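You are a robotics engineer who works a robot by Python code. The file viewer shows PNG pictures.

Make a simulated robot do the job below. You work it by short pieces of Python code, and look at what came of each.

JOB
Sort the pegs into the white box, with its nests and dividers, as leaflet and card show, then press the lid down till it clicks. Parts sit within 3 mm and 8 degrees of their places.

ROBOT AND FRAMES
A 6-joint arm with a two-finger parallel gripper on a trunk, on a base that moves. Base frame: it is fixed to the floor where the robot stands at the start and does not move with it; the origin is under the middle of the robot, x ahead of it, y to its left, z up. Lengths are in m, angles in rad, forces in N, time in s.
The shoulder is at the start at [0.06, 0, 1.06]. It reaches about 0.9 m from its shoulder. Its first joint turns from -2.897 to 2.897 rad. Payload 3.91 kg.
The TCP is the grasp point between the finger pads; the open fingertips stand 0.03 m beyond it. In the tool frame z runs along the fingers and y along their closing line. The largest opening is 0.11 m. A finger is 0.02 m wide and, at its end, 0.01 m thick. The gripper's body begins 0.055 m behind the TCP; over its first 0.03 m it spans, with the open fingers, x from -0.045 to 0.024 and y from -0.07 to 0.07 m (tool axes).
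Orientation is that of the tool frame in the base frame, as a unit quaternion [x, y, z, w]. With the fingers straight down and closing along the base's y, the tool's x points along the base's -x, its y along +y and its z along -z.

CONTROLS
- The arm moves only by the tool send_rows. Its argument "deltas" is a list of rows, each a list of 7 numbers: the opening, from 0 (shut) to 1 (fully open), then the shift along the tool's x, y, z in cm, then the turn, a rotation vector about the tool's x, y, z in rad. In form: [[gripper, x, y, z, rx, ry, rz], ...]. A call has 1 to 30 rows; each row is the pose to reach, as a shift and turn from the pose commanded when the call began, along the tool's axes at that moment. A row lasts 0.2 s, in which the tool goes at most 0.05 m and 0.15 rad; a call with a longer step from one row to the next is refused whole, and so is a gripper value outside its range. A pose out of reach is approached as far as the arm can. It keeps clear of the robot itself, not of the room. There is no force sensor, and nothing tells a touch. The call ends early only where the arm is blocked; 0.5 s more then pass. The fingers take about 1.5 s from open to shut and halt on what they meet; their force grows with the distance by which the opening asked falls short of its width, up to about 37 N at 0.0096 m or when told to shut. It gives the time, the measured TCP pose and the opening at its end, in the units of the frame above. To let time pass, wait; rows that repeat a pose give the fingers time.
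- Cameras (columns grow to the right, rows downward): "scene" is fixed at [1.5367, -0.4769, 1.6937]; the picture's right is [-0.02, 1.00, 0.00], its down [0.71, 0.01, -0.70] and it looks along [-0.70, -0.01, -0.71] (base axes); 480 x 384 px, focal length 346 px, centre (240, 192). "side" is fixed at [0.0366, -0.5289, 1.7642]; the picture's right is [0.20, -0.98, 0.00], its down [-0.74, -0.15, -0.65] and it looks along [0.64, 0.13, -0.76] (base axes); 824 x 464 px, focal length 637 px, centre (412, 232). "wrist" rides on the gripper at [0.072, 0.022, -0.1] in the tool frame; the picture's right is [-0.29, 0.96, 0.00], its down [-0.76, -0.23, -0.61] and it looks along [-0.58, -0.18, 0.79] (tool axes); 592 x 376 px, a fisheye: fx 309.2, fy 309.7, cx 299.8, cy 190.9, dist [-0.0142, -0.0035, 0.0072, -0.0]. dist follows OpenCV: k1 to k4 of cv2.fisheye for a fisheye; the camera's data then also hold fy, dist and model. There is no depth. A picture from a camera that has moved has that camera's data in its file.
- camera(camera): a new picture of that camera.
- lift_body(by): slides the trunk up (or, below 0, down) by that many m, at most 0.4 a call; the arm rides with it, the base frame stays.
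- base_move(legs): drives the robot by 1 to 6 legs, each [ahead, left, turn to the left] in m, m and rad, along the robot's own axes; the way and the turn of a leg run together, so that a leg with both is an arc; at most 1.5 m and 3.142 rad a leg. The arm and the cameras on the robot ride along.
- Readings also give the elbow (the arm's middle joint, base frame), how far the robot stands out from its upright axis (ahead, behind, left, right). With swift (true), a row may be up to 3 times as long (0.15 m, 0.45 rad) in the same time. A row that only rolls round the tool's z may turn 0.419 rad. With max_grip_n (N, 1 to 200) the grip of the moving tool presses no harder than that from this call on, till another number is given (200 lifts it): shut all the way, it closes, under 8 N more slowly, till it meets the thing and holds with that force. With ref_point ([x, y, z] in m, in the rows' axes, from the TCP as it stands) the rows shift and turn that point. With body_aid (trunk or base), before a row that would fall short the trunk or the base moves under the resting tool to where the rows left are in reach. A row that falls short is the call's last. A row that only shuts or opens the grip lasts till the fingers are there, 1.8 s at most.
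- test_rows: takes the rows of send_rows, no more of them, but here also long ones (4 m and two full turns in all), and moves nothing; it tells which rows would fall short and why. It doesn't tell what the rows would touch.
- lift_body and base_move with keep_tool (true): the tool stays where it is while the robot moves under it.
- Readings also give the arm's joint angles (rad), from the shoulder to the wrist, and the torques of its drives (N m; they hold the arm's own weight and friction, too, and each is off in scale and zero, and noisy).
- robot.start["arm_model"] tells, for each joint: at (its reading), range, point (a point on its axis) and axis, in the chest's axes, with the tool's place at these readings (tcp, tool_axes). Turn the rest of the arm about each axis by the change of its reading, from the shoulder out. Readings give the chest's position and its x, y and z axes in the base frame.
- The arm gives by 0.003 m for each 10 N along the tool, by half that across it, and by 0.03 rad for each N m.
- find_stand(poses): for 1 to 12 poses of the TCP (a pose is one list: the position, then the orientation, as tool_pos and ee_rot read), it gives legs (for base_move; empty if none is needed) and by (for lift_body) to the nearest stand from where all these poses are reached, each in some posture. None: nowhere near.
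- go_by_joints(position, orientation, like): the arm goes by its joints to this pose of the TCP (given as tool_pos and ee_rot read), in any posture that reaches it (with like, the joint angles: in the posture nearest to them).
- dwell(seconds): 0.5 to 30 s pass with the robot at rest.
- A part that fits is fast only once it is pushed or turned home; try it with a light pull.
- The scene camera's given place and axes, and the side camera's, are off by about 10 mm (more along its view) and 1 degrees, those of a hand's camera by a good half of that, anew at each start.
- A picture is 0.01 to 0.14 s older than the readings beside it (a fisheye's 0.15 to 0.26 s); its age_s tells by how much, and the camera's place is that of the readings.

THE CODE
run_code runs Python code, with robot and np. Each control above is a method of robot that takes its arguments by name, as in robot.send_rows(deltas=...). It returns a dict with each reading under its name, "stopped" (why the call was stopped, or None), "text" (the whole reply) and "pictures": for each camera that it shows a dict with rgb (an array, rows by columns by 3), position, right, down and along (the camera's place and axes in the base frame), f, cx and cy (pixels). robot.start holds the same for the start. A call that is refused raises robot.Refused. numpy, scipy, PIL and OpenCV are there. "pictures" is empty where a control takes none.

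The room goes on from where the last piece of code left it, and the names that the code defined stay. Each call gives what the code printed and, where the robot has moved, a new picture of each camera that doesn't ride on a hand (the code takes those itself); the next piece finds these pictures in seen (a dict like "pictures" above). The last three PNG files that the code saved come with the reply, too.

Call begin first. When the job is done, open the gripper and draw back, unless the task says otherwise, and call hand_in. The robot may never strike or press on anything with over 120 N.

Request:
begin()

```text
The code runs in /workdir/runs/start0.
time: 0.0
tool_pos: [0.135, -0.3745, 1.1474]
ee_rot: [0.0, 1.0, 0.0, 0.0]
opening: 0.1098
joint angles: [1.374, 0.222, 0.0, 1.464, 0.0, 1.456, -1.374]
joint torques: [0.29, -15.67, -0.84, -10.89, 0.15, 0.1, 0.03]
elbow: [0.0698, -0.0482, 1.4194]
trunk travel left (down, up): [-0.5, 0.09]
robot x, y, heading: [-0.0016, -0.002, 0.002]
stands out: [0.296, 0.296, 0.296, 0.444]
chest position: [-0.0003, -0.0003, 1.0599]
chest axes: [[1.0, 0.0, 0.0001], [0.0, 1.0, 0.0002], [-0.0001, -0.0002, 1.0]]
at 0 s; pictures: scene, side
```

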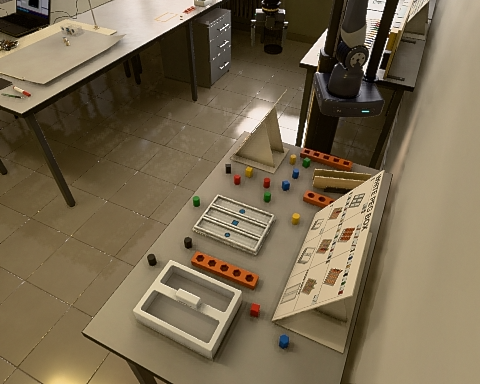

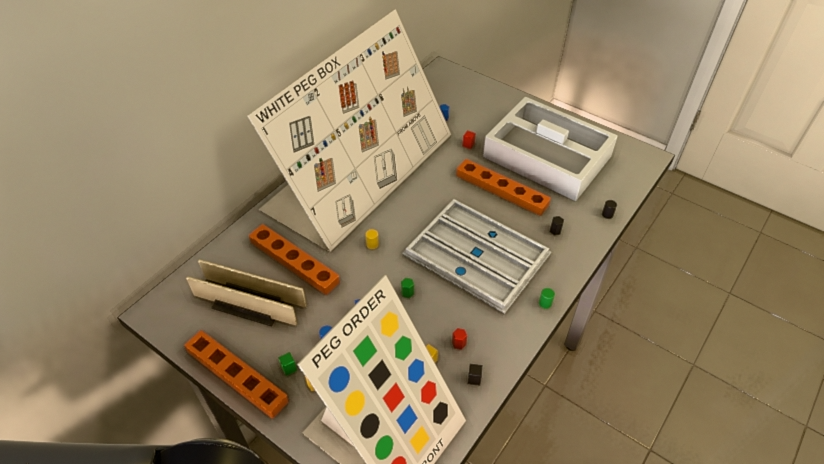

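```python
from PIL import Image
import cv2, json
print({k:v for k,v in robot.start.items() if k not in ('pictures','text')})
for k,p in robot.start['pictures'].items():
    print(k,{a:b for a,b in p.items() if a!='rgb'})
def save(img,name,s=1,box=None):
    im=Image.fromarray(img)
    if box: im=im.crop(box)
    if s!=1: im=im.resize((int(im.width*s),int(im.height*s)),Image.LANCZOS)
    im.save(name)
P=robot.start['pictures']
save(P['side']['rgb'],'a.png',4,(230,0,470,260))
save(P['scene']['rgb'],'b.png',4,(80,90,420,384))
r=robot.camera(camera='wrist')
print(r['text'])
save(r['pictures']['wrist']['rgb'],'c.png',2)
```

```text
{'stopped': None, 'time': 0.0, 'tool_pos': [0.135, -0.3745, 1.1474], 'ee_rot': [0.0, 1.0, 0.0, 0.0], 'opening': 0.1098, 'joint angles': [1.374, 0.222, 0.0, 1.464, 0.0, 1.456, -1.374], 'joint torques': [0.29, -15.67, -0.84, -10.89, 0.15, 0.1, 0.03], 'elbow': [0.0698, -0.0482, 1.4194], 'trunk travel left (down, up)': [-0.5, 0.09], 'robot x, y, heading': [-0.0016, -0.002, 0.002], 'stands out': [0.296, 0.296, 0.296, 0.444], 'chest position': [-0.0003, -0.0003, 1.0599], 'chest axes': [[1.0, 0.0, 0.0001], [0.0, 1.0, 0.0002], [-0.0001, -0.0002, 1.0]], 'arm_model': {'at': [1.3734, 0.22201, 0.0, 1.46398, 0.0, 1.4556, -1.3734], 'range': [[-2.86234, 2.86234], [-1.46608, 2.05949], [0.0, 0.0], [0.03491, 2.6529], [-2.86234, 2.86234], [-2.00713, 2.00713], [-3.00197, 3.00197]], 'point': [[0.0601, 0.0002, -0.1655], [0.0602, 0.0003, 0.0002], [0.0649, -0.0233, 0.1067], [0.0702, -0.0495, 0.3618], [0.0904, -0.1509, 0.3197], [0.1349, -0.3735, 0.2935], [0.1349, -0.3735, 0.2235]], 'axis': [[-0.0001, -0.0002, -1.0], [0.9806, 0.1961, -0.0002], [0.0, 0.0, 0.0], [0.9806, 0.1961, -0.0002], [0.1947, -0.9741, -0.1148], [0.9806, 0.1961, -0.0002], [-0.0002, -0.0001, -1.0]], 'slides':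 [False, False, False, False, False, False, False], 'tcp': [0.1349, -0.3735, 0.0885], 'tool_axes': [[-1.0, 0.0, 0.0002], [0.0, 1.0, -0.0001], [-0.0002, -0.0001, -1.0]]}}
scene {'position': array([ 1.5367, -0.4769,  1.6937]), 'right': array([-0.0191,  0.9998,  0.    ]), 'down': array([ 0.7116,  0.0136, -0.7024]), 'along': array([-0.7023, -0.0134, -0.7118]), 'f': 346.3, 'cx': 240.0, 'cy': 192.0, 'age_s': 0.023}
wrist {'position': array([ 0.0628, -0.3531,  1.2486]), 'right': array([0.2898, 0.9571, 0.0022]), 'down': array([ 0.7584, -0.2309,  0.6095]), 'along': array([ 0.5838, -0.1749, -0.7928]), 'f': 309.2, 'cx': 299.8, 'cy': 190.9, 'fy': 309.7, 'dist': array([-0.0142, -0.0035,  0.0072, -0.    ]), 'model': 'fisheye', 'age_s': 0.182}
side {'position': array([ 0.0366, -0.5289,  1.7642]), 'right': array([ 0.1959, -0.9806,  0.    ]), 'down': array([-0.7429, -0.1484, -0.6528]), 'along': array([ 0.6401,  0.1279, -0.7576]), 'f': 637.4, 'cx': 412.0, 'cy': 232.0, 'age_s': 0.047}
taken
at 0 s; pictures: a.png, b.png, c.png
```

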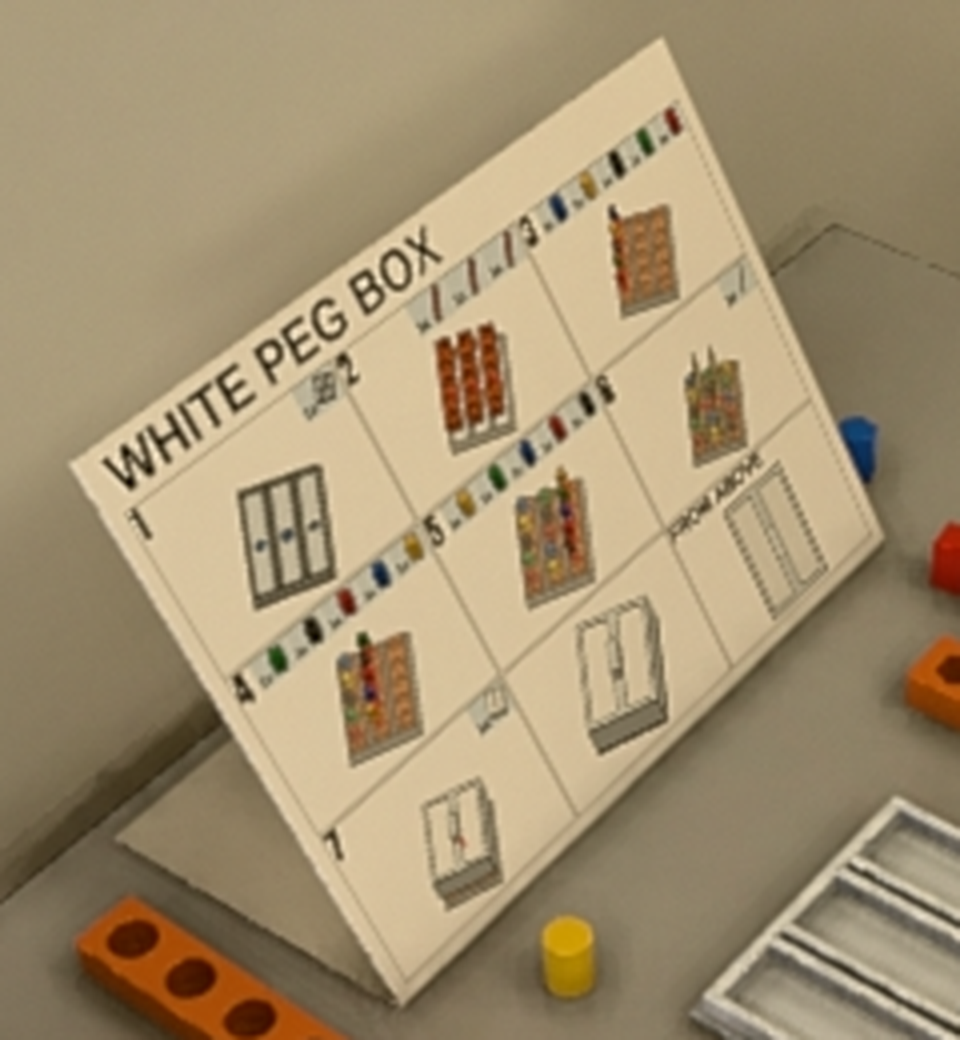

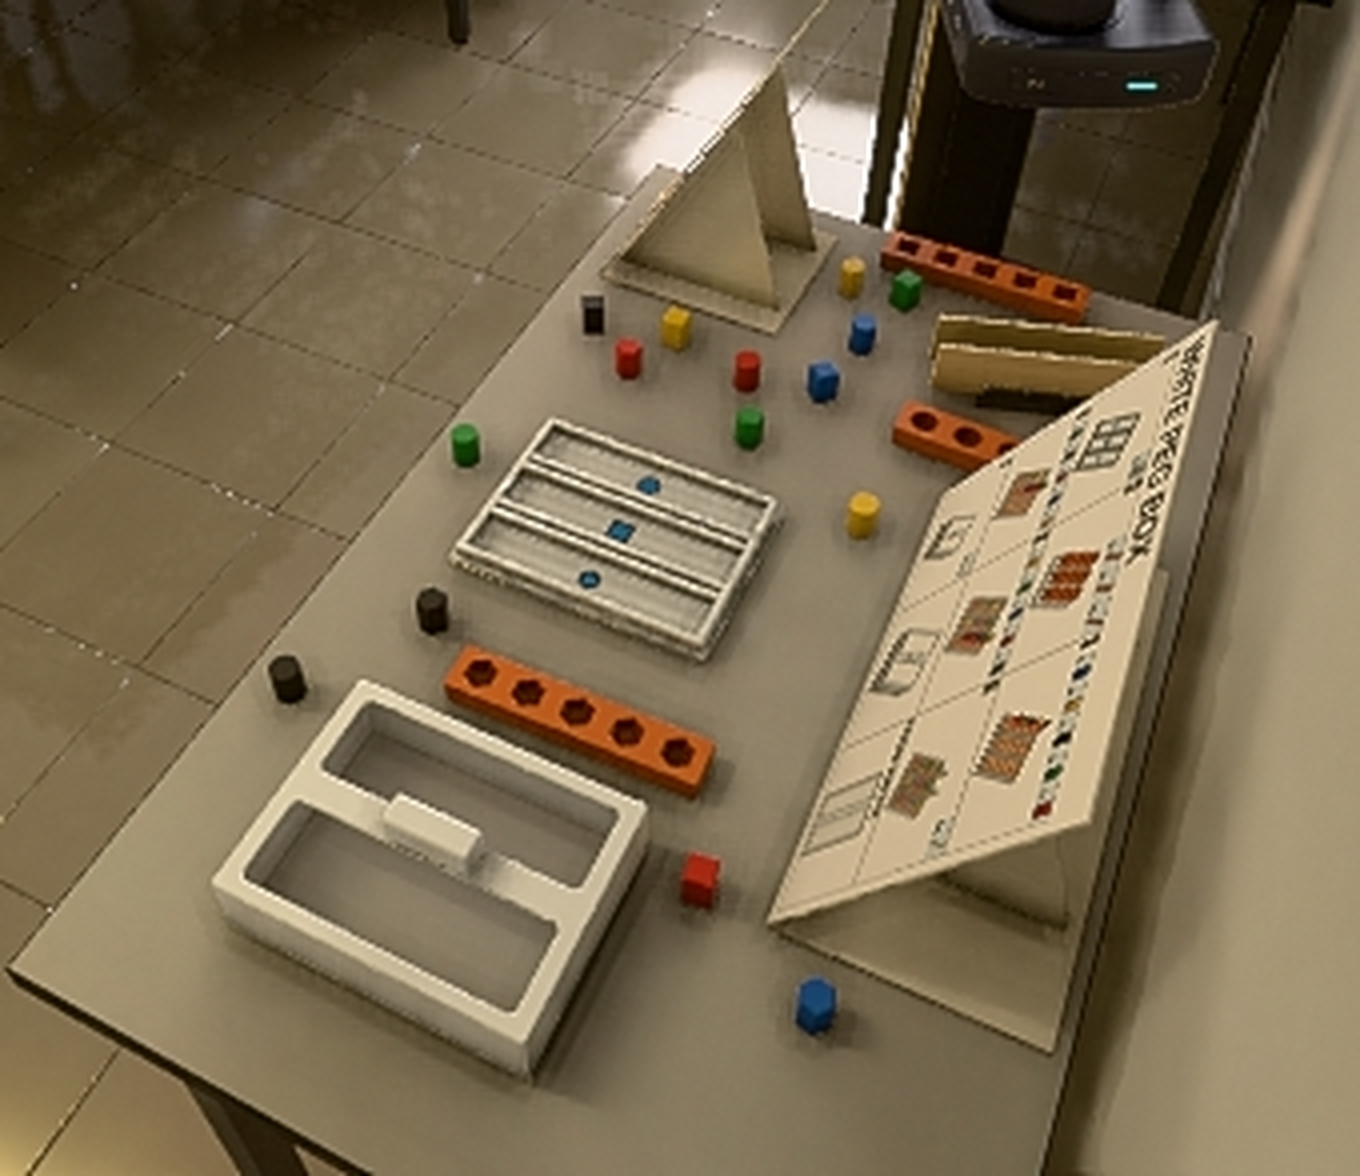

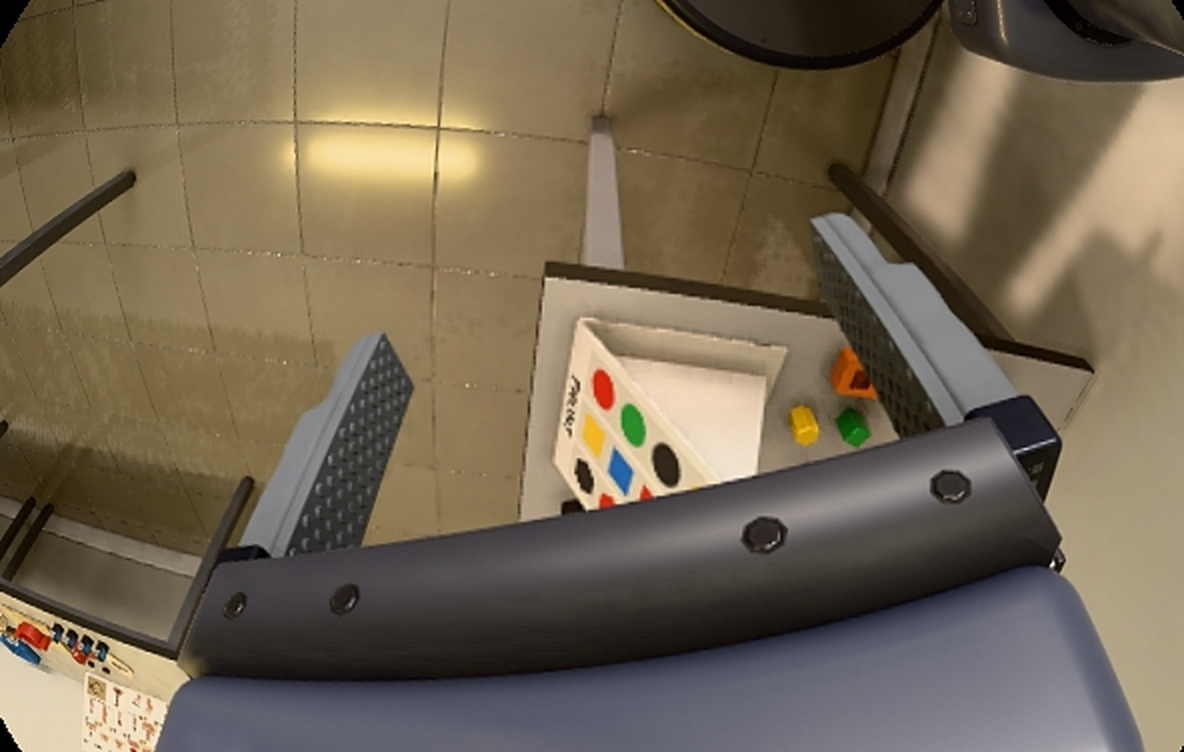

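```python
from scipy.spatial.transform import Rotation as Rot
def ray(p,u,v):
    if p.get('model')=='fisheye':
        K=np.array([[p['f'],0,p['cx']],[0,p['fy'],p['cy']],[0,0,1.]])
        x,y=(u-p['cx'])/p['f'],(v-p['cy'])/p['fy']
        thd=np.hypot(x,y); th=thd; k=p['dist']
        for i in range(10):
            t2=th*th
            f=th*(1+k[0]*t2+k[1]*t2**2+k[2]*t2**3+k[3]*t2**4)-thd
            df=1+3*k[0]*t2+5*k[1]*t2**2+7*k[2]*t2**3+9*k[3]*t2**4
            th-=f/df
        s=np.sin(th)/max(thd,1e-9)
        d=x*s*p['right']+y*s*p['down']+np.cos(th)*p['along']
    else:
        d=(u-p['cx'])/p['f']*p['right']+(v-p['cy'])/p['f']*p['down']+p['along']
    return np.array(p['position']),d/np.linalg.norm(d)
def proj(p,X):
    X=np.asarray(X,float); d=X-p['position']
    x=d@p['right'];y=d@p['down'];z=d@p['along']
    if p.get('model')=='fisheye':
        r=np.hypot(x,y); th=np.arctan2(r,z); k=p['dist'];t2=th*th
        thd=th*(1+k[0]*t2+k[1]*t2**2+k[2]*t2**3+k[3]*t2**4)
        s=thd/np.maximum(r,1e-12)
        return np.stack([p['cx']+p['f']*x*s,p['cy']+p['fy']*y*s],-1)
    return np.stack([p['cx']+p['f']*x/z,p['cy']+p['f']*y/z],-1)
def tri(obs):
    A=np.zeros((3,3));b=np.zeros(3);rs=[]
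    for p,u,v in obs:
        o,d=ray(p,u,v);M=np.eye(3)-np.outer(d,d);A+=M;b+=M@o;rs.append((o,M))
    X=np.linalg.solve(A,b)
    return X,[round(float(np.linalg.norm(M@(X-o))),4) for o,M in rs]
def onz(p,u,v,z):
    o,d=ray(p,u,v);return o+d*(z-o[2])/d[2]
np.set_printoptions(precision=4,suppress=True,linewidth=150)
S,D=P['scene'],P['side']
for n,a,b in [('corner far right',(83,332),(673,155)),('corner near left',(392,175),(119,318)),('box sq',(235.3,222.6),(476.5,252.5)),('box round',(242,211),(460.5,271)),('box hex',(227.3,234.8),(492.5,234.5)),
 ('leaf top near',(384,170.5),(247,116)),('leaf top far',(352,295),(395,10)),('leaf bot far',(272,320),(451,134.5)),('leaf bot near',(315.5,213),(330.5,251)),('lid handle',(188,296),(552,128)),('yellow round',(296,216),(372,233)),('black',(151.5,256.5),(610,204)),('sq nest0',(307,151.5),(269,397)),('sq nest4',(347,163.5),(201,345)),('card top',(286,89),(387,276))]:
    print(n,*tri([(S,*a),(D,*b)]))
```

```text
corner far right [ 1.176  -0.8877  0.8091] [0.001, 0.001]
corner near left [0.5466 0.0957 0.8001] [0.0103, 0.0103]
box sq [ 0.8115 -0.503   0.8158] [0.0032, 0.0032]
box round [ 0.761  -0.4807  0.8166] [0.0043, 0.0043]
box hex [ 0.8623 -0.5273  0.8161] [0.0028, 0.0028]
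leaf top near [ 0.8238 -0.0912  1.0663] [0.0075, 0.0075]
leaf top far [ 1.2011 -0.2628  1.0726] [0.0021, 0.0021]
leaf bot far [ 1.1387 -0.3998  0.8174] [0.0013, 0.0013]
leaf bot near [ 0.7609 -0.2308  0.8134] [0.0061, 0.0061]
lid handle [ 1.1146 -0.6146  0.8918] [0.0009, 0.0009]
yellow round [ 0.7991 -0.3039  0.8401] [0.0054, 0.0054]
black [ 0.9655 -0.7453  0.8415] [0.0009, 0.0009]
sq nest0 [ 0.4451 -0.2231  0.8252] [0.0074, 0.0074]
sq nest4 [ 0.5129 -0.0776  0.8236] [0.0069, 0.0069]
card top [ 0.5057 -0.3751  1.1225] [0.0285, 0.0285]
at 0 s; pictures: none, as the robot has not moved
```

```python
for n,p,a in [('fr',S,(83,332)),('nr',S,(245,132)),('nl',S,(392,175)),('fr',D,(673,155)),('fl',D,(437,56)),('nl',D,(119,318)),('front',D,(468,464)),('near',D,(300,464))]:
    print(n,onz(p,*a,0.806))
def ortho(p,z,c,ang,w,h,res):
    # image right = direction ang, image up = ang+90deg
    U=np.array([np.cos(ang),np.sin(ang),0]);V=np.array([-np.sin(ang),np.cos(ang),0])
    xs=(np.arange(int(w/res))-int(w/res)/2)*res; ys=-(np.arange(int(h/res))-int(h/res)/2)*res
    X=np.array([c[0],c[1],z])+xs[None,:,None]*U+ys[:,None,None]*V
    uv=proj(p,X).astype(np.float32)
    bad=((X-p['position'])@p['along'])<0.01
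    uv[bad]=-10
    return cv2.remap(p['rgb'],uv[...,0],uv[...,1],cv2.INTER_CUBIC)
save(ortho(S,0.0,(0.2,-0.9),0,3.5,3.5,0.004),'a.png')
save(ortho(S,0.806,(0.85,-0.4),-0.42,1.2,0.8,0.001),'b.png')
save(ortho(D,0.806,(0.85,-0.4),-0.42,1.2,0.8,0.001),'c.png')
```

```text
fr [ 1.1748 -0.888   0.806 ]
nr [ 0.2943 -0.4789  0.806 ]
nl [0.5595 0.0798 0.806 ]
fr [ 1.1802 -0.8899  0.806 ]
fl [ 1.4521 -0.3125  0.806 ]
nl [0.5463 0.1041 0.806 ]
front [ 0.4091 -0.5407  0.806 ]
near [ 0.3594 -0.2919  0.806 ]
at 0 s; pictures: a.png, b.png, c.png
```

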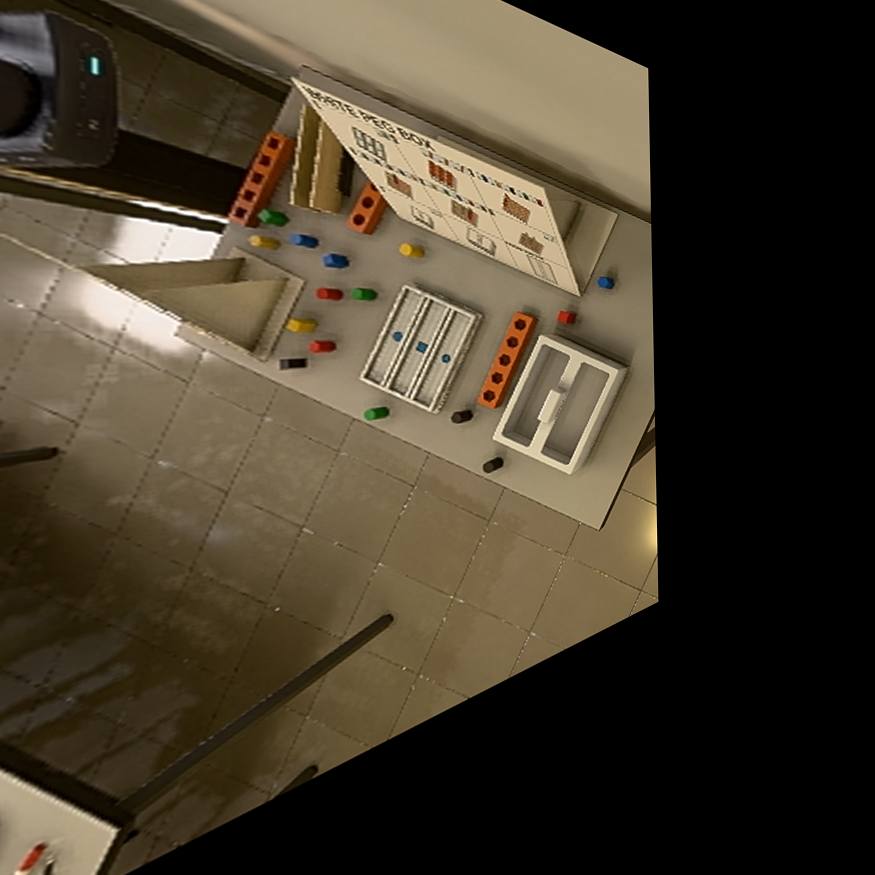

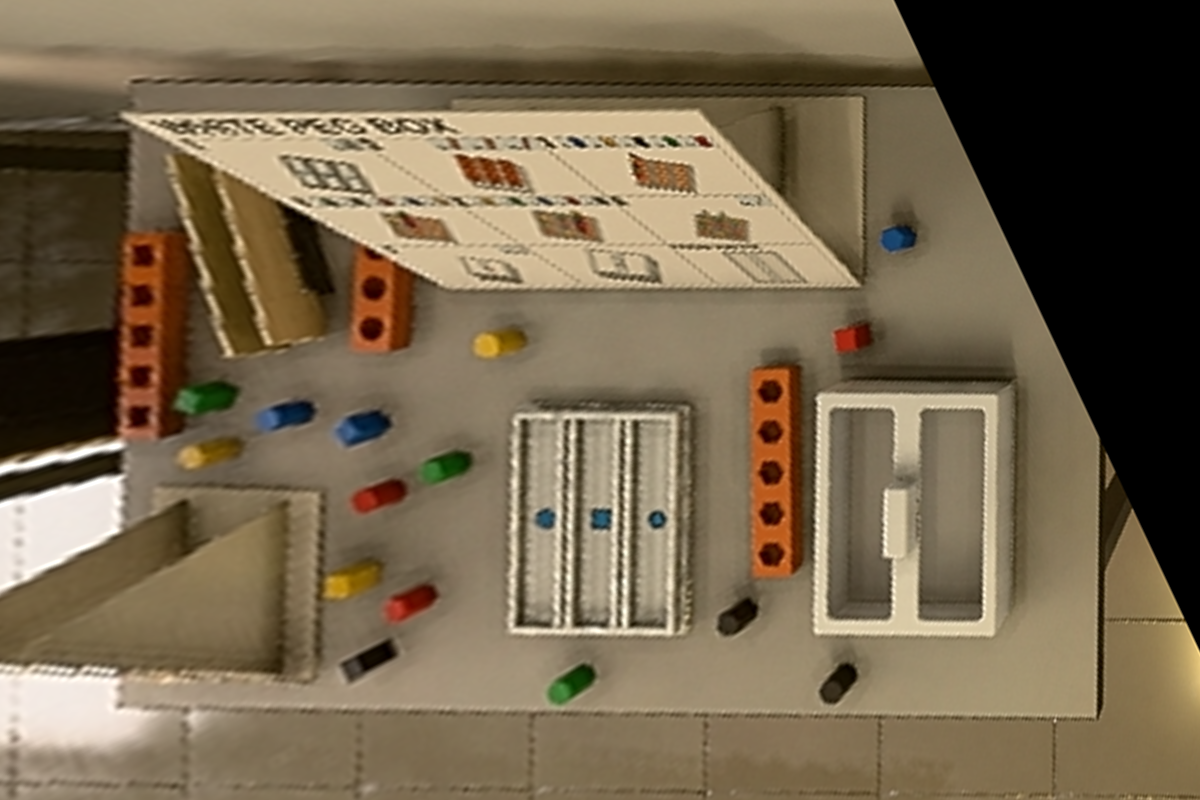

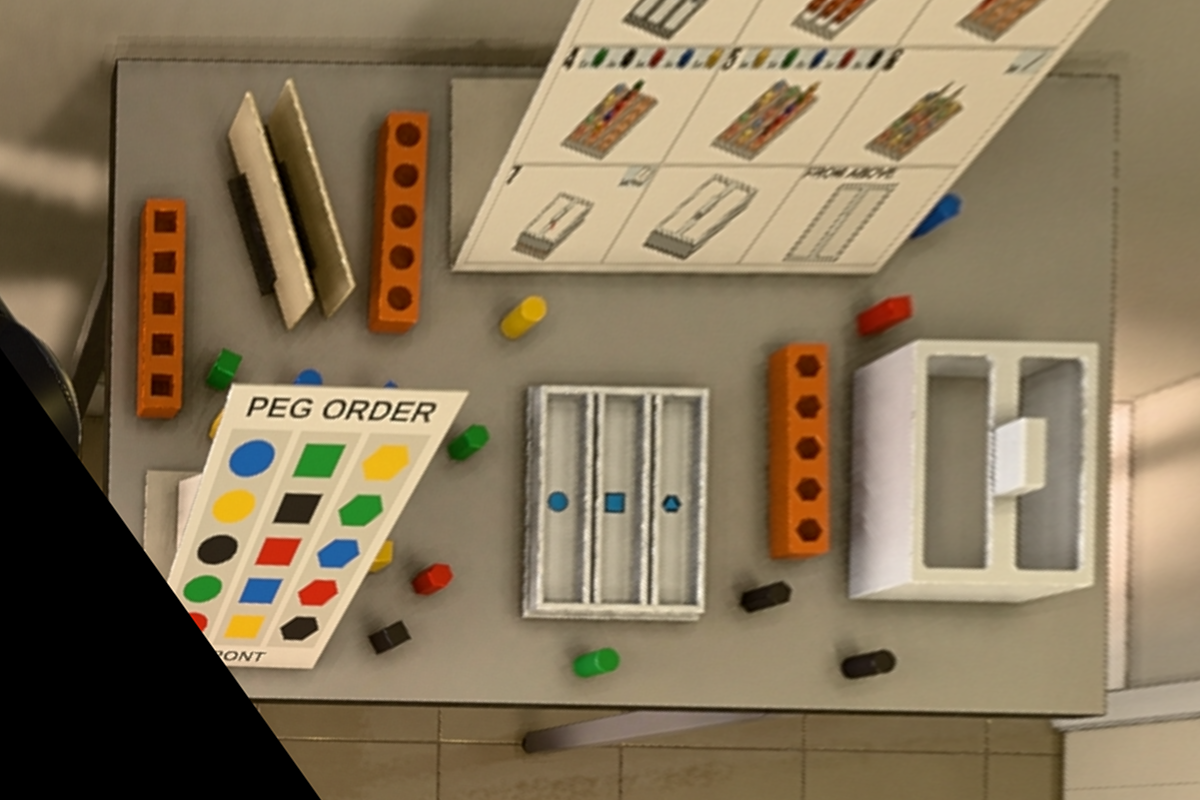

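```python
TA=np.radians(-24.9)
U=np.array([np.cos(TA),np.sin(TA),0]);V=np.array([-np.sin(TA),np.cos(TA),0]);Z=np.array([0,0,1.])
RT=np.stack([U,V,Z],1)   # table -> base
def T2B(p): return RT@np.asarray(p,float)
def B2T(p): return RT.T@np.asarray(p,float)
last=None
def show(r):
    print('t',r['time'],'stopped',r['stopped'],'tcpT',B2T(r['tool_pos']),'open',r['opening'],'base',r['robot x, y, heading'],'j',r['joint angles'])
r=robot.lift_body(by=0.085);show(r)
d=T2B([0.05,-0.76,0])
r=robot.base_move(legs=[[float(d[0]),float(d[1]),0.0]]);show(r);print(r['text'])
```

```text
t 1.6 stopped None tcpT [ 0.2796 -0.2833  1.233 ] open 0.1098 base [-0.0016, -0.002, 0.002] j [1.374, 0.223, 0.0, 1.464, 0.0, 1.456, -1.374]
t 5.8 stopped None tcpT [ 0.3333 -1.0457  1.2333] open 0.1098 base [-0.2726, -0.719, 0.008] j [1.374, 0.222, 0.0, 1.463, 0.0, 1.457, -1.374]
time: 5.8
tool_pos: [-0.138, -1.0888, 1.2333]
ee_rot: [-0.001, 1.0, 0.0, 0.0]
opening: 0.1098
joint angles: [1.374, 0.222, 0.0, 1.463, 0.0, 1.457, -1.374]
joint torques: [0.03, -16.14, -0.97, -10.56, 0.08, -0.07, 0.07]
elbow: [-0.202, -0.7642, 1.506]
trunk travel left (down, up): [-0.585, 0.005]
robot x, y, heading: [-0.2726, -0.719, 0.008]
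stands out: [0.296, 0.296, 0.296, 0.444]
chest position: [-0.2723, -0.7149, 1.1444]
chest axes: [[1.0, 0.0027, 0.0], [-0.0027, 1.0, 0.0], [0.0, 0.0, 1.0]]
at 6 s; pictures: scene, side
```

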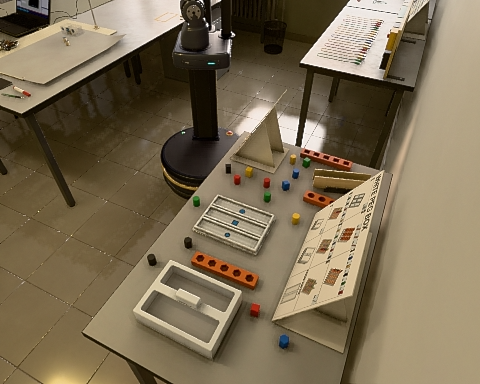

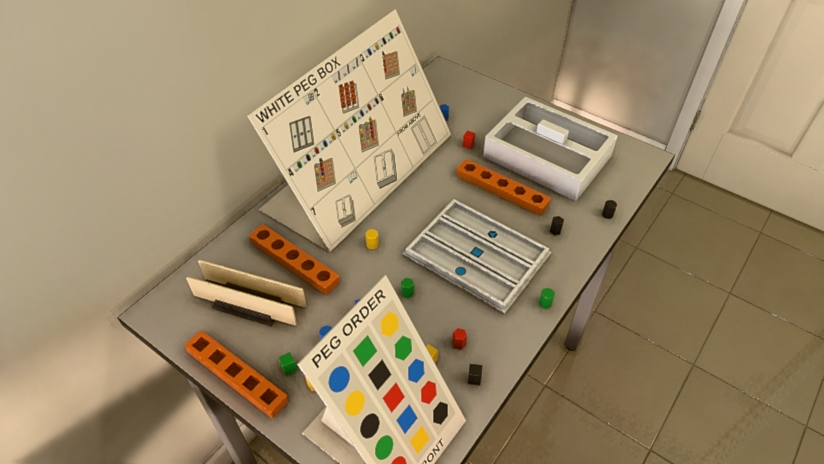

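```python
def base_pose(r):
    c=np.array(r['chest position']);ax=np.array(r['chest axes'])
    return c,np.arctan2(ax[0,1],ax[0,0])
def drive_to(r,u,v,hT=np.pi/2,keep=False):
    c,h=base_pose(r)
    d=T2B([u,v,0])-c; 
    a=d[0]*np.cos(h)+d[1]*np.sin(h); l=-d[0]*np.sin(h)+d[1]*np.cos(h)
    turn=(hT+TA-h+np.pi)%(2*np.pi)-np.pi
    legs=[]
    if np.hypot(a,l)>0.004: legs.append([float(a),float(l),0.0])
    if abs(turn)>0.01: legs.append([0.0,0.0,float(turn)])
    kw={'keep_tool':True} if keep else {}
    r=robot.base_move(legs=legs,**kw)
    c,h=base_pose(r);print('base T',B2T(c),'heading T',np.degrees(h-TA),'stopped',r['stopped'])
    return r
print(np.array(r['chest axes']), base_pose(r))
r=drive_to(r,0.90,-0.78);show(r);print(r['text'])
```

```text
[[ 1.      0.0027  0.    ]
 [-0.0027  1.      0.    ]
 [ 0.      0.      1.    ]] (array([-0.2723, -0.7149,  1.1444]), np.float64(0.002699993439028698))
base T [ 0.9007 -0.7783  1.1436] heading T 90.23650406703204 stopped None
t 13.0 stopped None tcpT [ 1.2741 -0.6423  1.2325] open 0.1098 base [0.49, -1.0834, 1.136] j [1.374, 0.222, 0.0, 1.463, 0.0, 1.457, -1.374]
time: 13.0
tool_pos: [0.8852, -1.119, 1.2325]
ee_rot: [-0.539, 0.842, 0.0, 0.0]
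opening: 0.1098
joint angles: [1.374, 0.222, 0.0, 1.463, 0.0, 1.457, -1.374]
joint torques: [0.81, -15.73, -0.81, -10.78, 0.22, 0.05, 0.01]
elbow: [0.5635, -1.0407, 1.5022]
trunk travel left (down, up): [-0.585, 0.005]
robot x, y, heading: [0.49, -1.0834, 1.136]
stands out: [0.296, 0.296, 0.296, 0.444]
chest position: [0.4893, -1.0852, 1.1436]
chest axes: [[0.4173, 0.9088, 0.0001], [-0.9088, 0.4173, 0.0003], [0.0002, -0.0002, 1.0]]
at 13 s; pictures: scene, side
```

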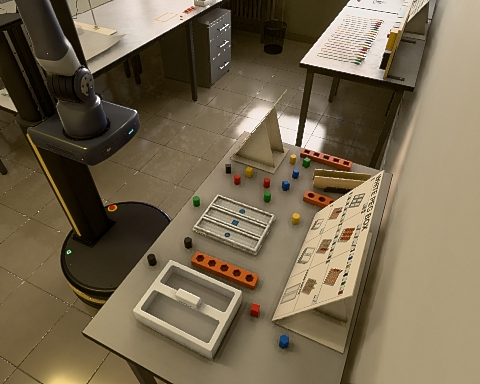

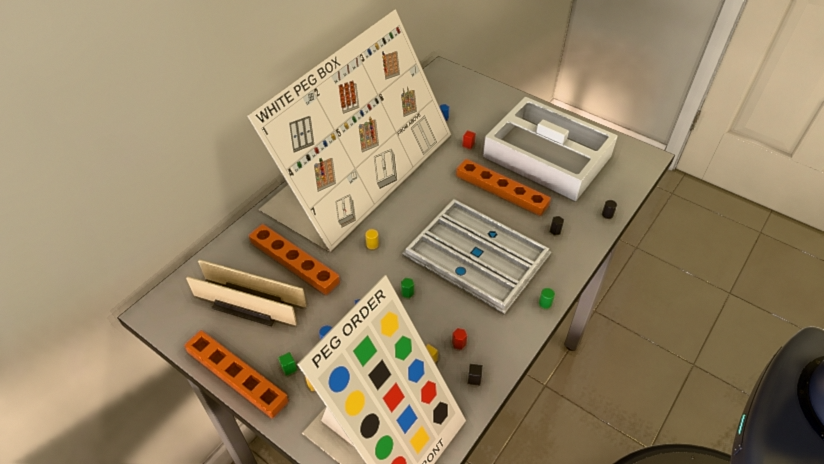

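```python
from scipy.spatial.transform import Slerp
from scipy.optimize import least_squares
R0=np.array([[0,-1,0],[-1,0,0],[0,0,-1.]]).T  # columns: tool x,y,z in table frame
def ori(yaw=0,pitch=0,roll=0):
    # yaw about table z (deg); pitch>0 tips the fingers away from the robot (toward tool -x); roll about tool x
    return Rot.from_euler('z',yaw,degrees=True).as_matrix()@R0@Rot.from_euler('y',-pitch,degrees=True).as_matrix()@Rot.from_euler('x',roll,degrees=True).as_matrix()
class St: pass
st=St(); st.r=r; st.g=1.0
def meas(r=None):
    r=r or st.r
    return B2T(r['tool_pos']),RT.T@Rot.from_quat(r['ee_rot']).as_matrix()
def sync(r=None):
    if r is not None: st.r=r
    st.p,st.R=meas()
sync()
def yaw_of(R): 
    x=-R[:,1]; return np.degrees(np.arctan2(x[1],x[0]))
def rows_for(poses,p0,R0_,g):
    out=[]
    for p,R in poses:
        out.append([float(g)]+[float(x) for x in (R0_.T@(p-p0))*100]+[float(x) for x in Rot.from_matrix(R0_.T@R).as_rotvec()])
    return out
def path(p0,Ra,p1,Rb,step,rstep):
    ang=Rot.from_matrix(Ra.T@Rb).as_rotvec()
    n=max(1,int(np.ceil(np.linalg.norm(p1-p0)/step-1e-6)),int(np.ceil(np.linalg.norm(ang)/rstep-1e-6)))
    return [(p0+(p1-p0)*k/n,Ra@Rot.from_rotvec(ang*k/n).as_matrix()) for k in range(1,n+1)]
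def send(poses,g=None,**kw):
    if g is not None: st.g=g
    for i in range(0,len(poses),30):
        ch=poses[i:i+30]
        r=robot.send_rows(deltas=rows_for(ch,st.p,st.R,st.g),**kw)
        st.r=r
        if r['stopped']:
            print('STOPPED',r['stopped']); sync(); raise RuntimeError('stopped: '+str(r['stopped']))
        st.p,st.R=ch[-1][0].copy(),ch[-1][1].copy()
    return st.r
def move(p=None,R=None,g=None,step=0.03,rstep=0.1,hold=0,quiet=False,**kw):
    p=st.p.copy() if p is None else np.array(p,float); R=st.R if R is None else R
    ps=path(st.p,st.R,p,R,step,rstep); ps+= [ps[-1]]*hold
    r=send(ps,g,**kw)
    if not quiet: rep()
    return r
def rep():
    pm,Rm=meas()
    print('t %.1f'%st.r['time'],'p',pm,'err mm',np.round((pm-st.p)*1000,1),'rot err deg',np.round(np.degrees(Rot.from_matrix(Rm@st.R.T).as_rotvec()),2),'yaw %.1f'%yaw_of(Rm),'open',st.r['opening'])
def toT(p):
    q=dict(p)
    for k in ('position','right','down','along'): q[k]=B2T(p[k])
    return q
def cam(name='wrist'):
    r=robot.camera(camera=name); q=toT(r['pictures'][name]); q['reply']={k:v for k,v in r.items() if k not in('pictures',)}
    return q
def gbj(p,R,like=None):
    kw={} if like is None else {'like':[float(x) for x in like]}
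    r=robot.go_by_joints(position=[float(x) for x in T2B(p)],orientation=[float(x) for x in Rot.from_matrix(RT@R).as_quat()],**kw)
    st.r=r; st.p=np.array(p,float); st.R=R.copy()
    if r['stopped']: print('STOPPED',r['stopped']); sync()
    rep(); print(r['joint angles'])
# swing the arm on an arc
move([1.2,-0.50,1.2],ori(0)); move([0.92,-0.36,1.15],ori(0))
print(st.r['joint angles'])
w=cam(); print({k:v for k,v in w.items() if k!='rgb'})
save(w['rgb'][::-1,::-1],'a.png',2)
S2=toT(seen['scene']);D2=toT(seen['side'])
save(S2['rgb'],'b.png',4,(0,60,200,320))
```

```text
t 14.7 p [ 1.1994 -0.4995  1.2004] err mm [-0.6  0.5  0.4] rot err deg [-0.1   0.06  0.09] yaw 0.1 open 0.1098
t 17.4 p [ 0.9193 -0.3578  1.1507] err mm [-0.7  2.2  0.7] rot err deg [ 0.1  -0.06  0.15] yaw 0.2 open 0.1098
[0.056, 0.239, 0.0, 1.703, 0.0, 1.201, -0.054]
{'position': array([ 0.897 , -0.4302,  1.2511]), 'right': array([-0.9578,  0.2872, -0.0019]), 'down': array([0.2272, 0.7611, 0.6076]), 'along': array([ 0.176 ,  0.5816, -0.7942]), 'f': 309.2, 'cx': 299.8, 'cy': 190.9, 'fy': 309.7, 'dist': array([-0.0142, -0.0035,  0.0072, -0.    ]), 'model': 'fisheye', 'age_s': 0.18, 'reply': {'stopped': None, 'text': 'taken', 'taken': ''}}
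at 17 s; pictures: scene, side, a.png, b.png
```

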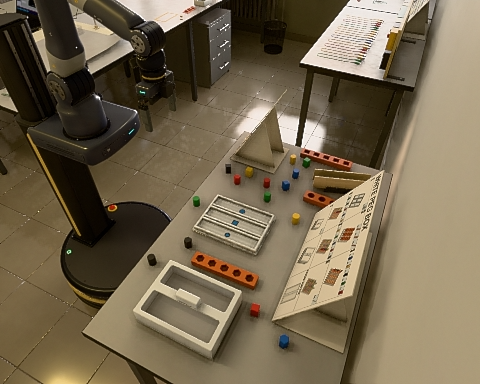

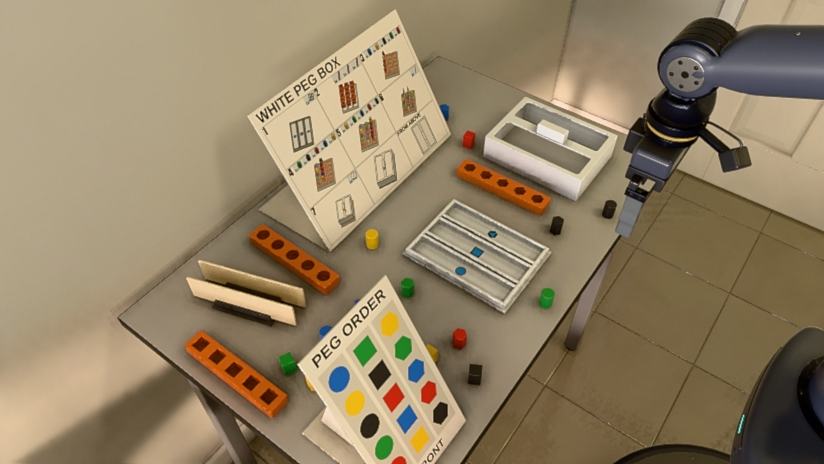

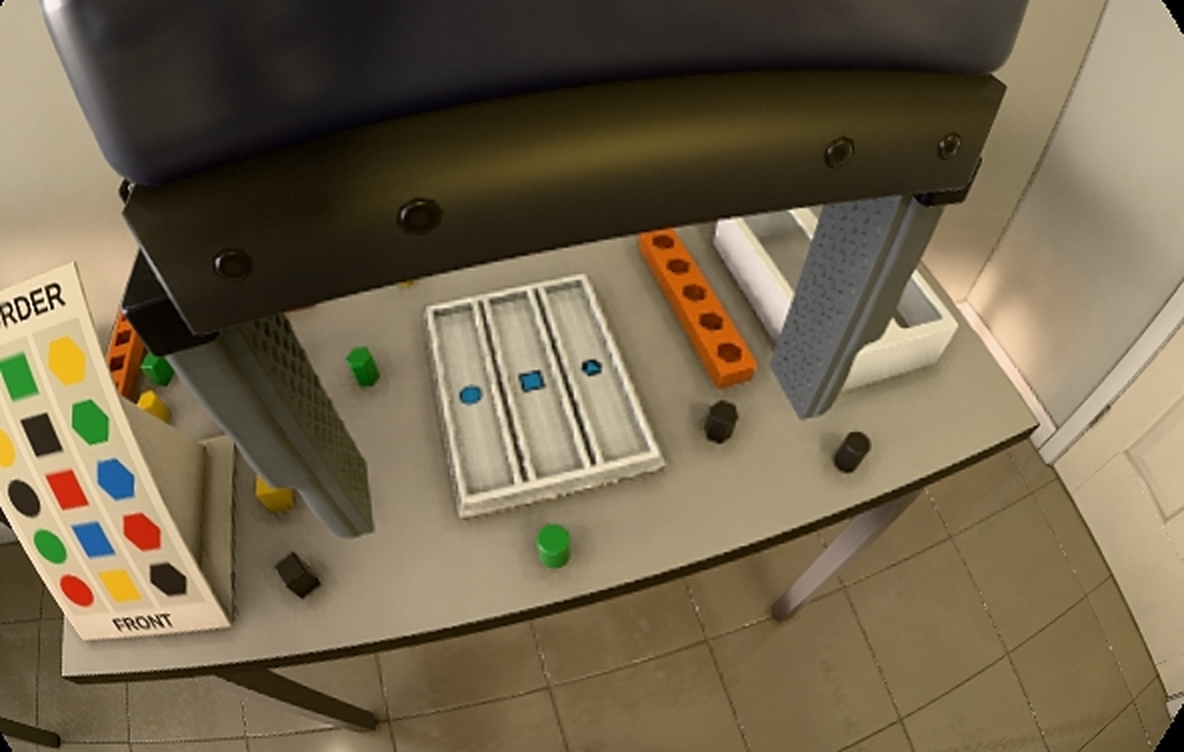

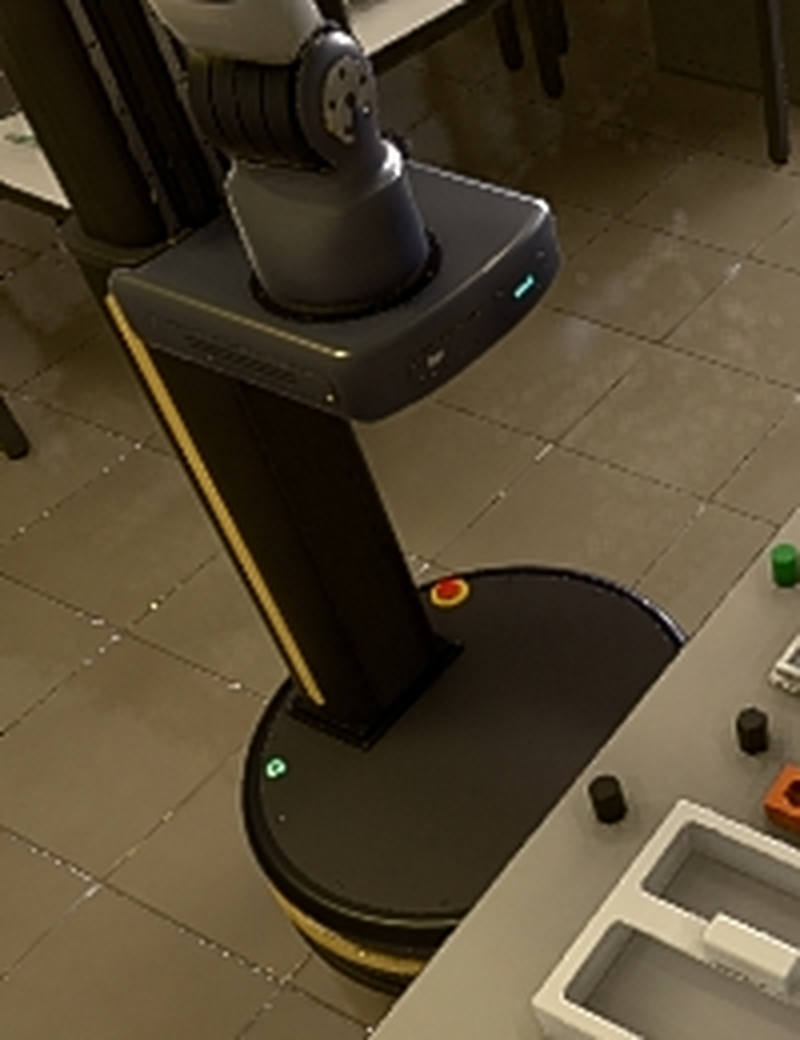

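```python
for n,a,z in [('shelf fr',(86,148),0.978),('shelf fl',(136,112),0.978),('shelf br',(27,128),0.978),('shelf mid',(116,134),0.978)]:
    print(n,onz(S2,*a,z))
print('shelf bottom',[onz(S2,91,166,z) for z in (0.92,0.9,0.88)])
def wp(x,y,s=2): return (591-(x/s-0.5+0.5/s),375-(y/s-0.5+0.5/s))
print('leg right',onz(w,*wp(783,615),0),'leg left',onz(w,*wp(370,722),0),'side',onz(D2,572,347,0))
print('card top right',tri([(w,*wp(76,263)),(D2,387,276)]))
print('card bottom right',tri([(w,*wp(232,626)),(D2,466,421)]))
print('card top left', onz(D2,299,364,1.07), 'card bottom left',onz(w,*wp(82,640),0.81))
print('table corner', onz(w,*wp(62,676),0.806),onz(w,*wp(1036,427),0.806))
print('sq mark',tri([(w,*wp(531,381)),(D2,476.5,252.5)]))
```

```text
shelf fr [ 0.9994 -0.6445  0.978 ]
shelf fl [ 0.7513 -0.6319  0.978 ]
shelf br [ 1.0043 -0.9149  0.978 ]
shelf mid [ 0.8941 -0.607   0.978 ]
shelf bottom [array([ 1.0184, -0.6284,  0.92  ]), array([ 1.0035, -0.6502,  0.9   ]), array([ 0.9887, -0.672 ,  0.88  ])]
leg right [ 1.3906 -0.2588  0.    ] leg left [ 0.5128 -0.2412  0.    ] side [ 1.3939 -0.2583  0.    ]
card top right (array([ 0.6601, -0.1254,  1.063 ]), [0.0016, 0.0016])
card bottom right (array([ 0.6549, -0.275 ,  0.8069]), [0.0037, 0.0037])
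card top left [ 0.4856 -0.1254  1.07  ] card bottom left [ 0.4875 -0.2683  0.81  ]
table corner [ 0.4567 -0.2996  0.806 ] [ 1.425  -0.3118  0.806 ]
sq mark (array([ 0.946 , -0.1119,  0.8163]), [0.0, 0.0])
at 17 s; pictures: none, as the robot has not moved
```

```python
move([0.92,-0.38,1.15],ori(0))
r=drive_to(st.r,0.92,-0.57);sync(r);rep()
shots=[]
def shot(tag=''):
    w=cam(); pm,Rm=meas(); w['tp']=pm; w['tR']=Rm; w['cp']=st.p.copy(); w['cR']=st.R.copy(); w['tag']=tag; w['j']=st.r['joint angles']; w['open']=st.r['opening']; shots.append(w); return w
def settle(s=0.5):
    st.r=robot.dwell(seconds=s)
CAMP=np.array([0.072,0.022,-0.1])
def view(w,c,dirn,up,fov,size=(1200,900)):
    # perspective re-rendering of a fisheye picture
    dirn=np.array(dirn,float);dirn/=np.linalg.norm(dirn);rt=np.cross(dirn,up);rt/=np.linalg.norm(rt);dn=np.cross(dirn,rt)
    f=size[0]/2/np.tan(np.radians(fov/2))
    xs=(np.arange(size[0])-size[0]/2)/f;ys=(np.arange(size[1])-size[1]/2)/f
    X=w['position']+dirn+xs[None,:,None]*rt+ys[:,None,None]*dn
    uv=proj(w,X).astype(np.float32);return cv2.remap(w['rgb'],uv[...,0],uv[...,1],cv2.INTER_CUBIC)
def plane(w,o,ex,ey,W,H,res):
    xs=(np.arange(int(round(W/res)))-(int(round(W/res))-1)/2)*res;ys=-(np.arange(int(round(H/res)))-(int(round(H/res))-1)/2)*res
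    X=np.array(o)+xs[None,:,None]*np.array(ex)+ys[:,None,None]*np.array(ey)
    uv=proj(w,X).astype(np.float32);return cv2.remap(w['rgb'],uv[...,0],uv[...,1],cv2.INTER_CUBIC)
for n,a in [('tn',[0.8238,-0.0912,1.0663]),('tf',[1.2011,-0.2628,1.0726]),('bf',[1.1387,-0.3998,0.8174]),('bn',[0.7609,-0.2308,0.8134])]: print(n,B2T(a))
Rv=ori(0,35)
move(np.array([0.96,-0.03,1.12])-Rv@CAMP,Rv);settle()
w=shot('leaf')
save(w['rgb'][::-1,::-1],'a.png',2)
ey=np.array([0,0.155,0.254]);ey/=np.linalg.norm(ey)
save(plane(w,[0.99,0.19,0.942],[1,0,0],ey,0.45,0.33,0.0003),'b.png')
```

```text
t 18.1 p [ 0.9182 -0.3787  1.1501] err mm [-1.8  1.3  0.1] rot err deg [0.16 0.03 0.15] yaw 0.2 open 0.1098
base T [ 0.9208 -0.5681  1.1436] heading T 90.09804905467912 stopped None
t 19.9 p [ 0.9403 -0.1718  1.1511] err mm [0. 0. 0.] rot err deg [0. 0. 0.] yaw 0.1 open 0.1098
tn [0.7856 0.2641 1.0663]
tf [1.2001 0.2673 1.0726]
bf [1.2012 0.1168 0.8174]
bn [0.7873 0.111  0.8134]
t 23.1 p [0.984  0.0864 1.0785] err mm [ 2.   0.1 -0.9] rot err deg [0.06 0.13 0.09] yaw 0.1 open 0.1098
at 24 s; pictures: scene, side, a.png, b.png
```

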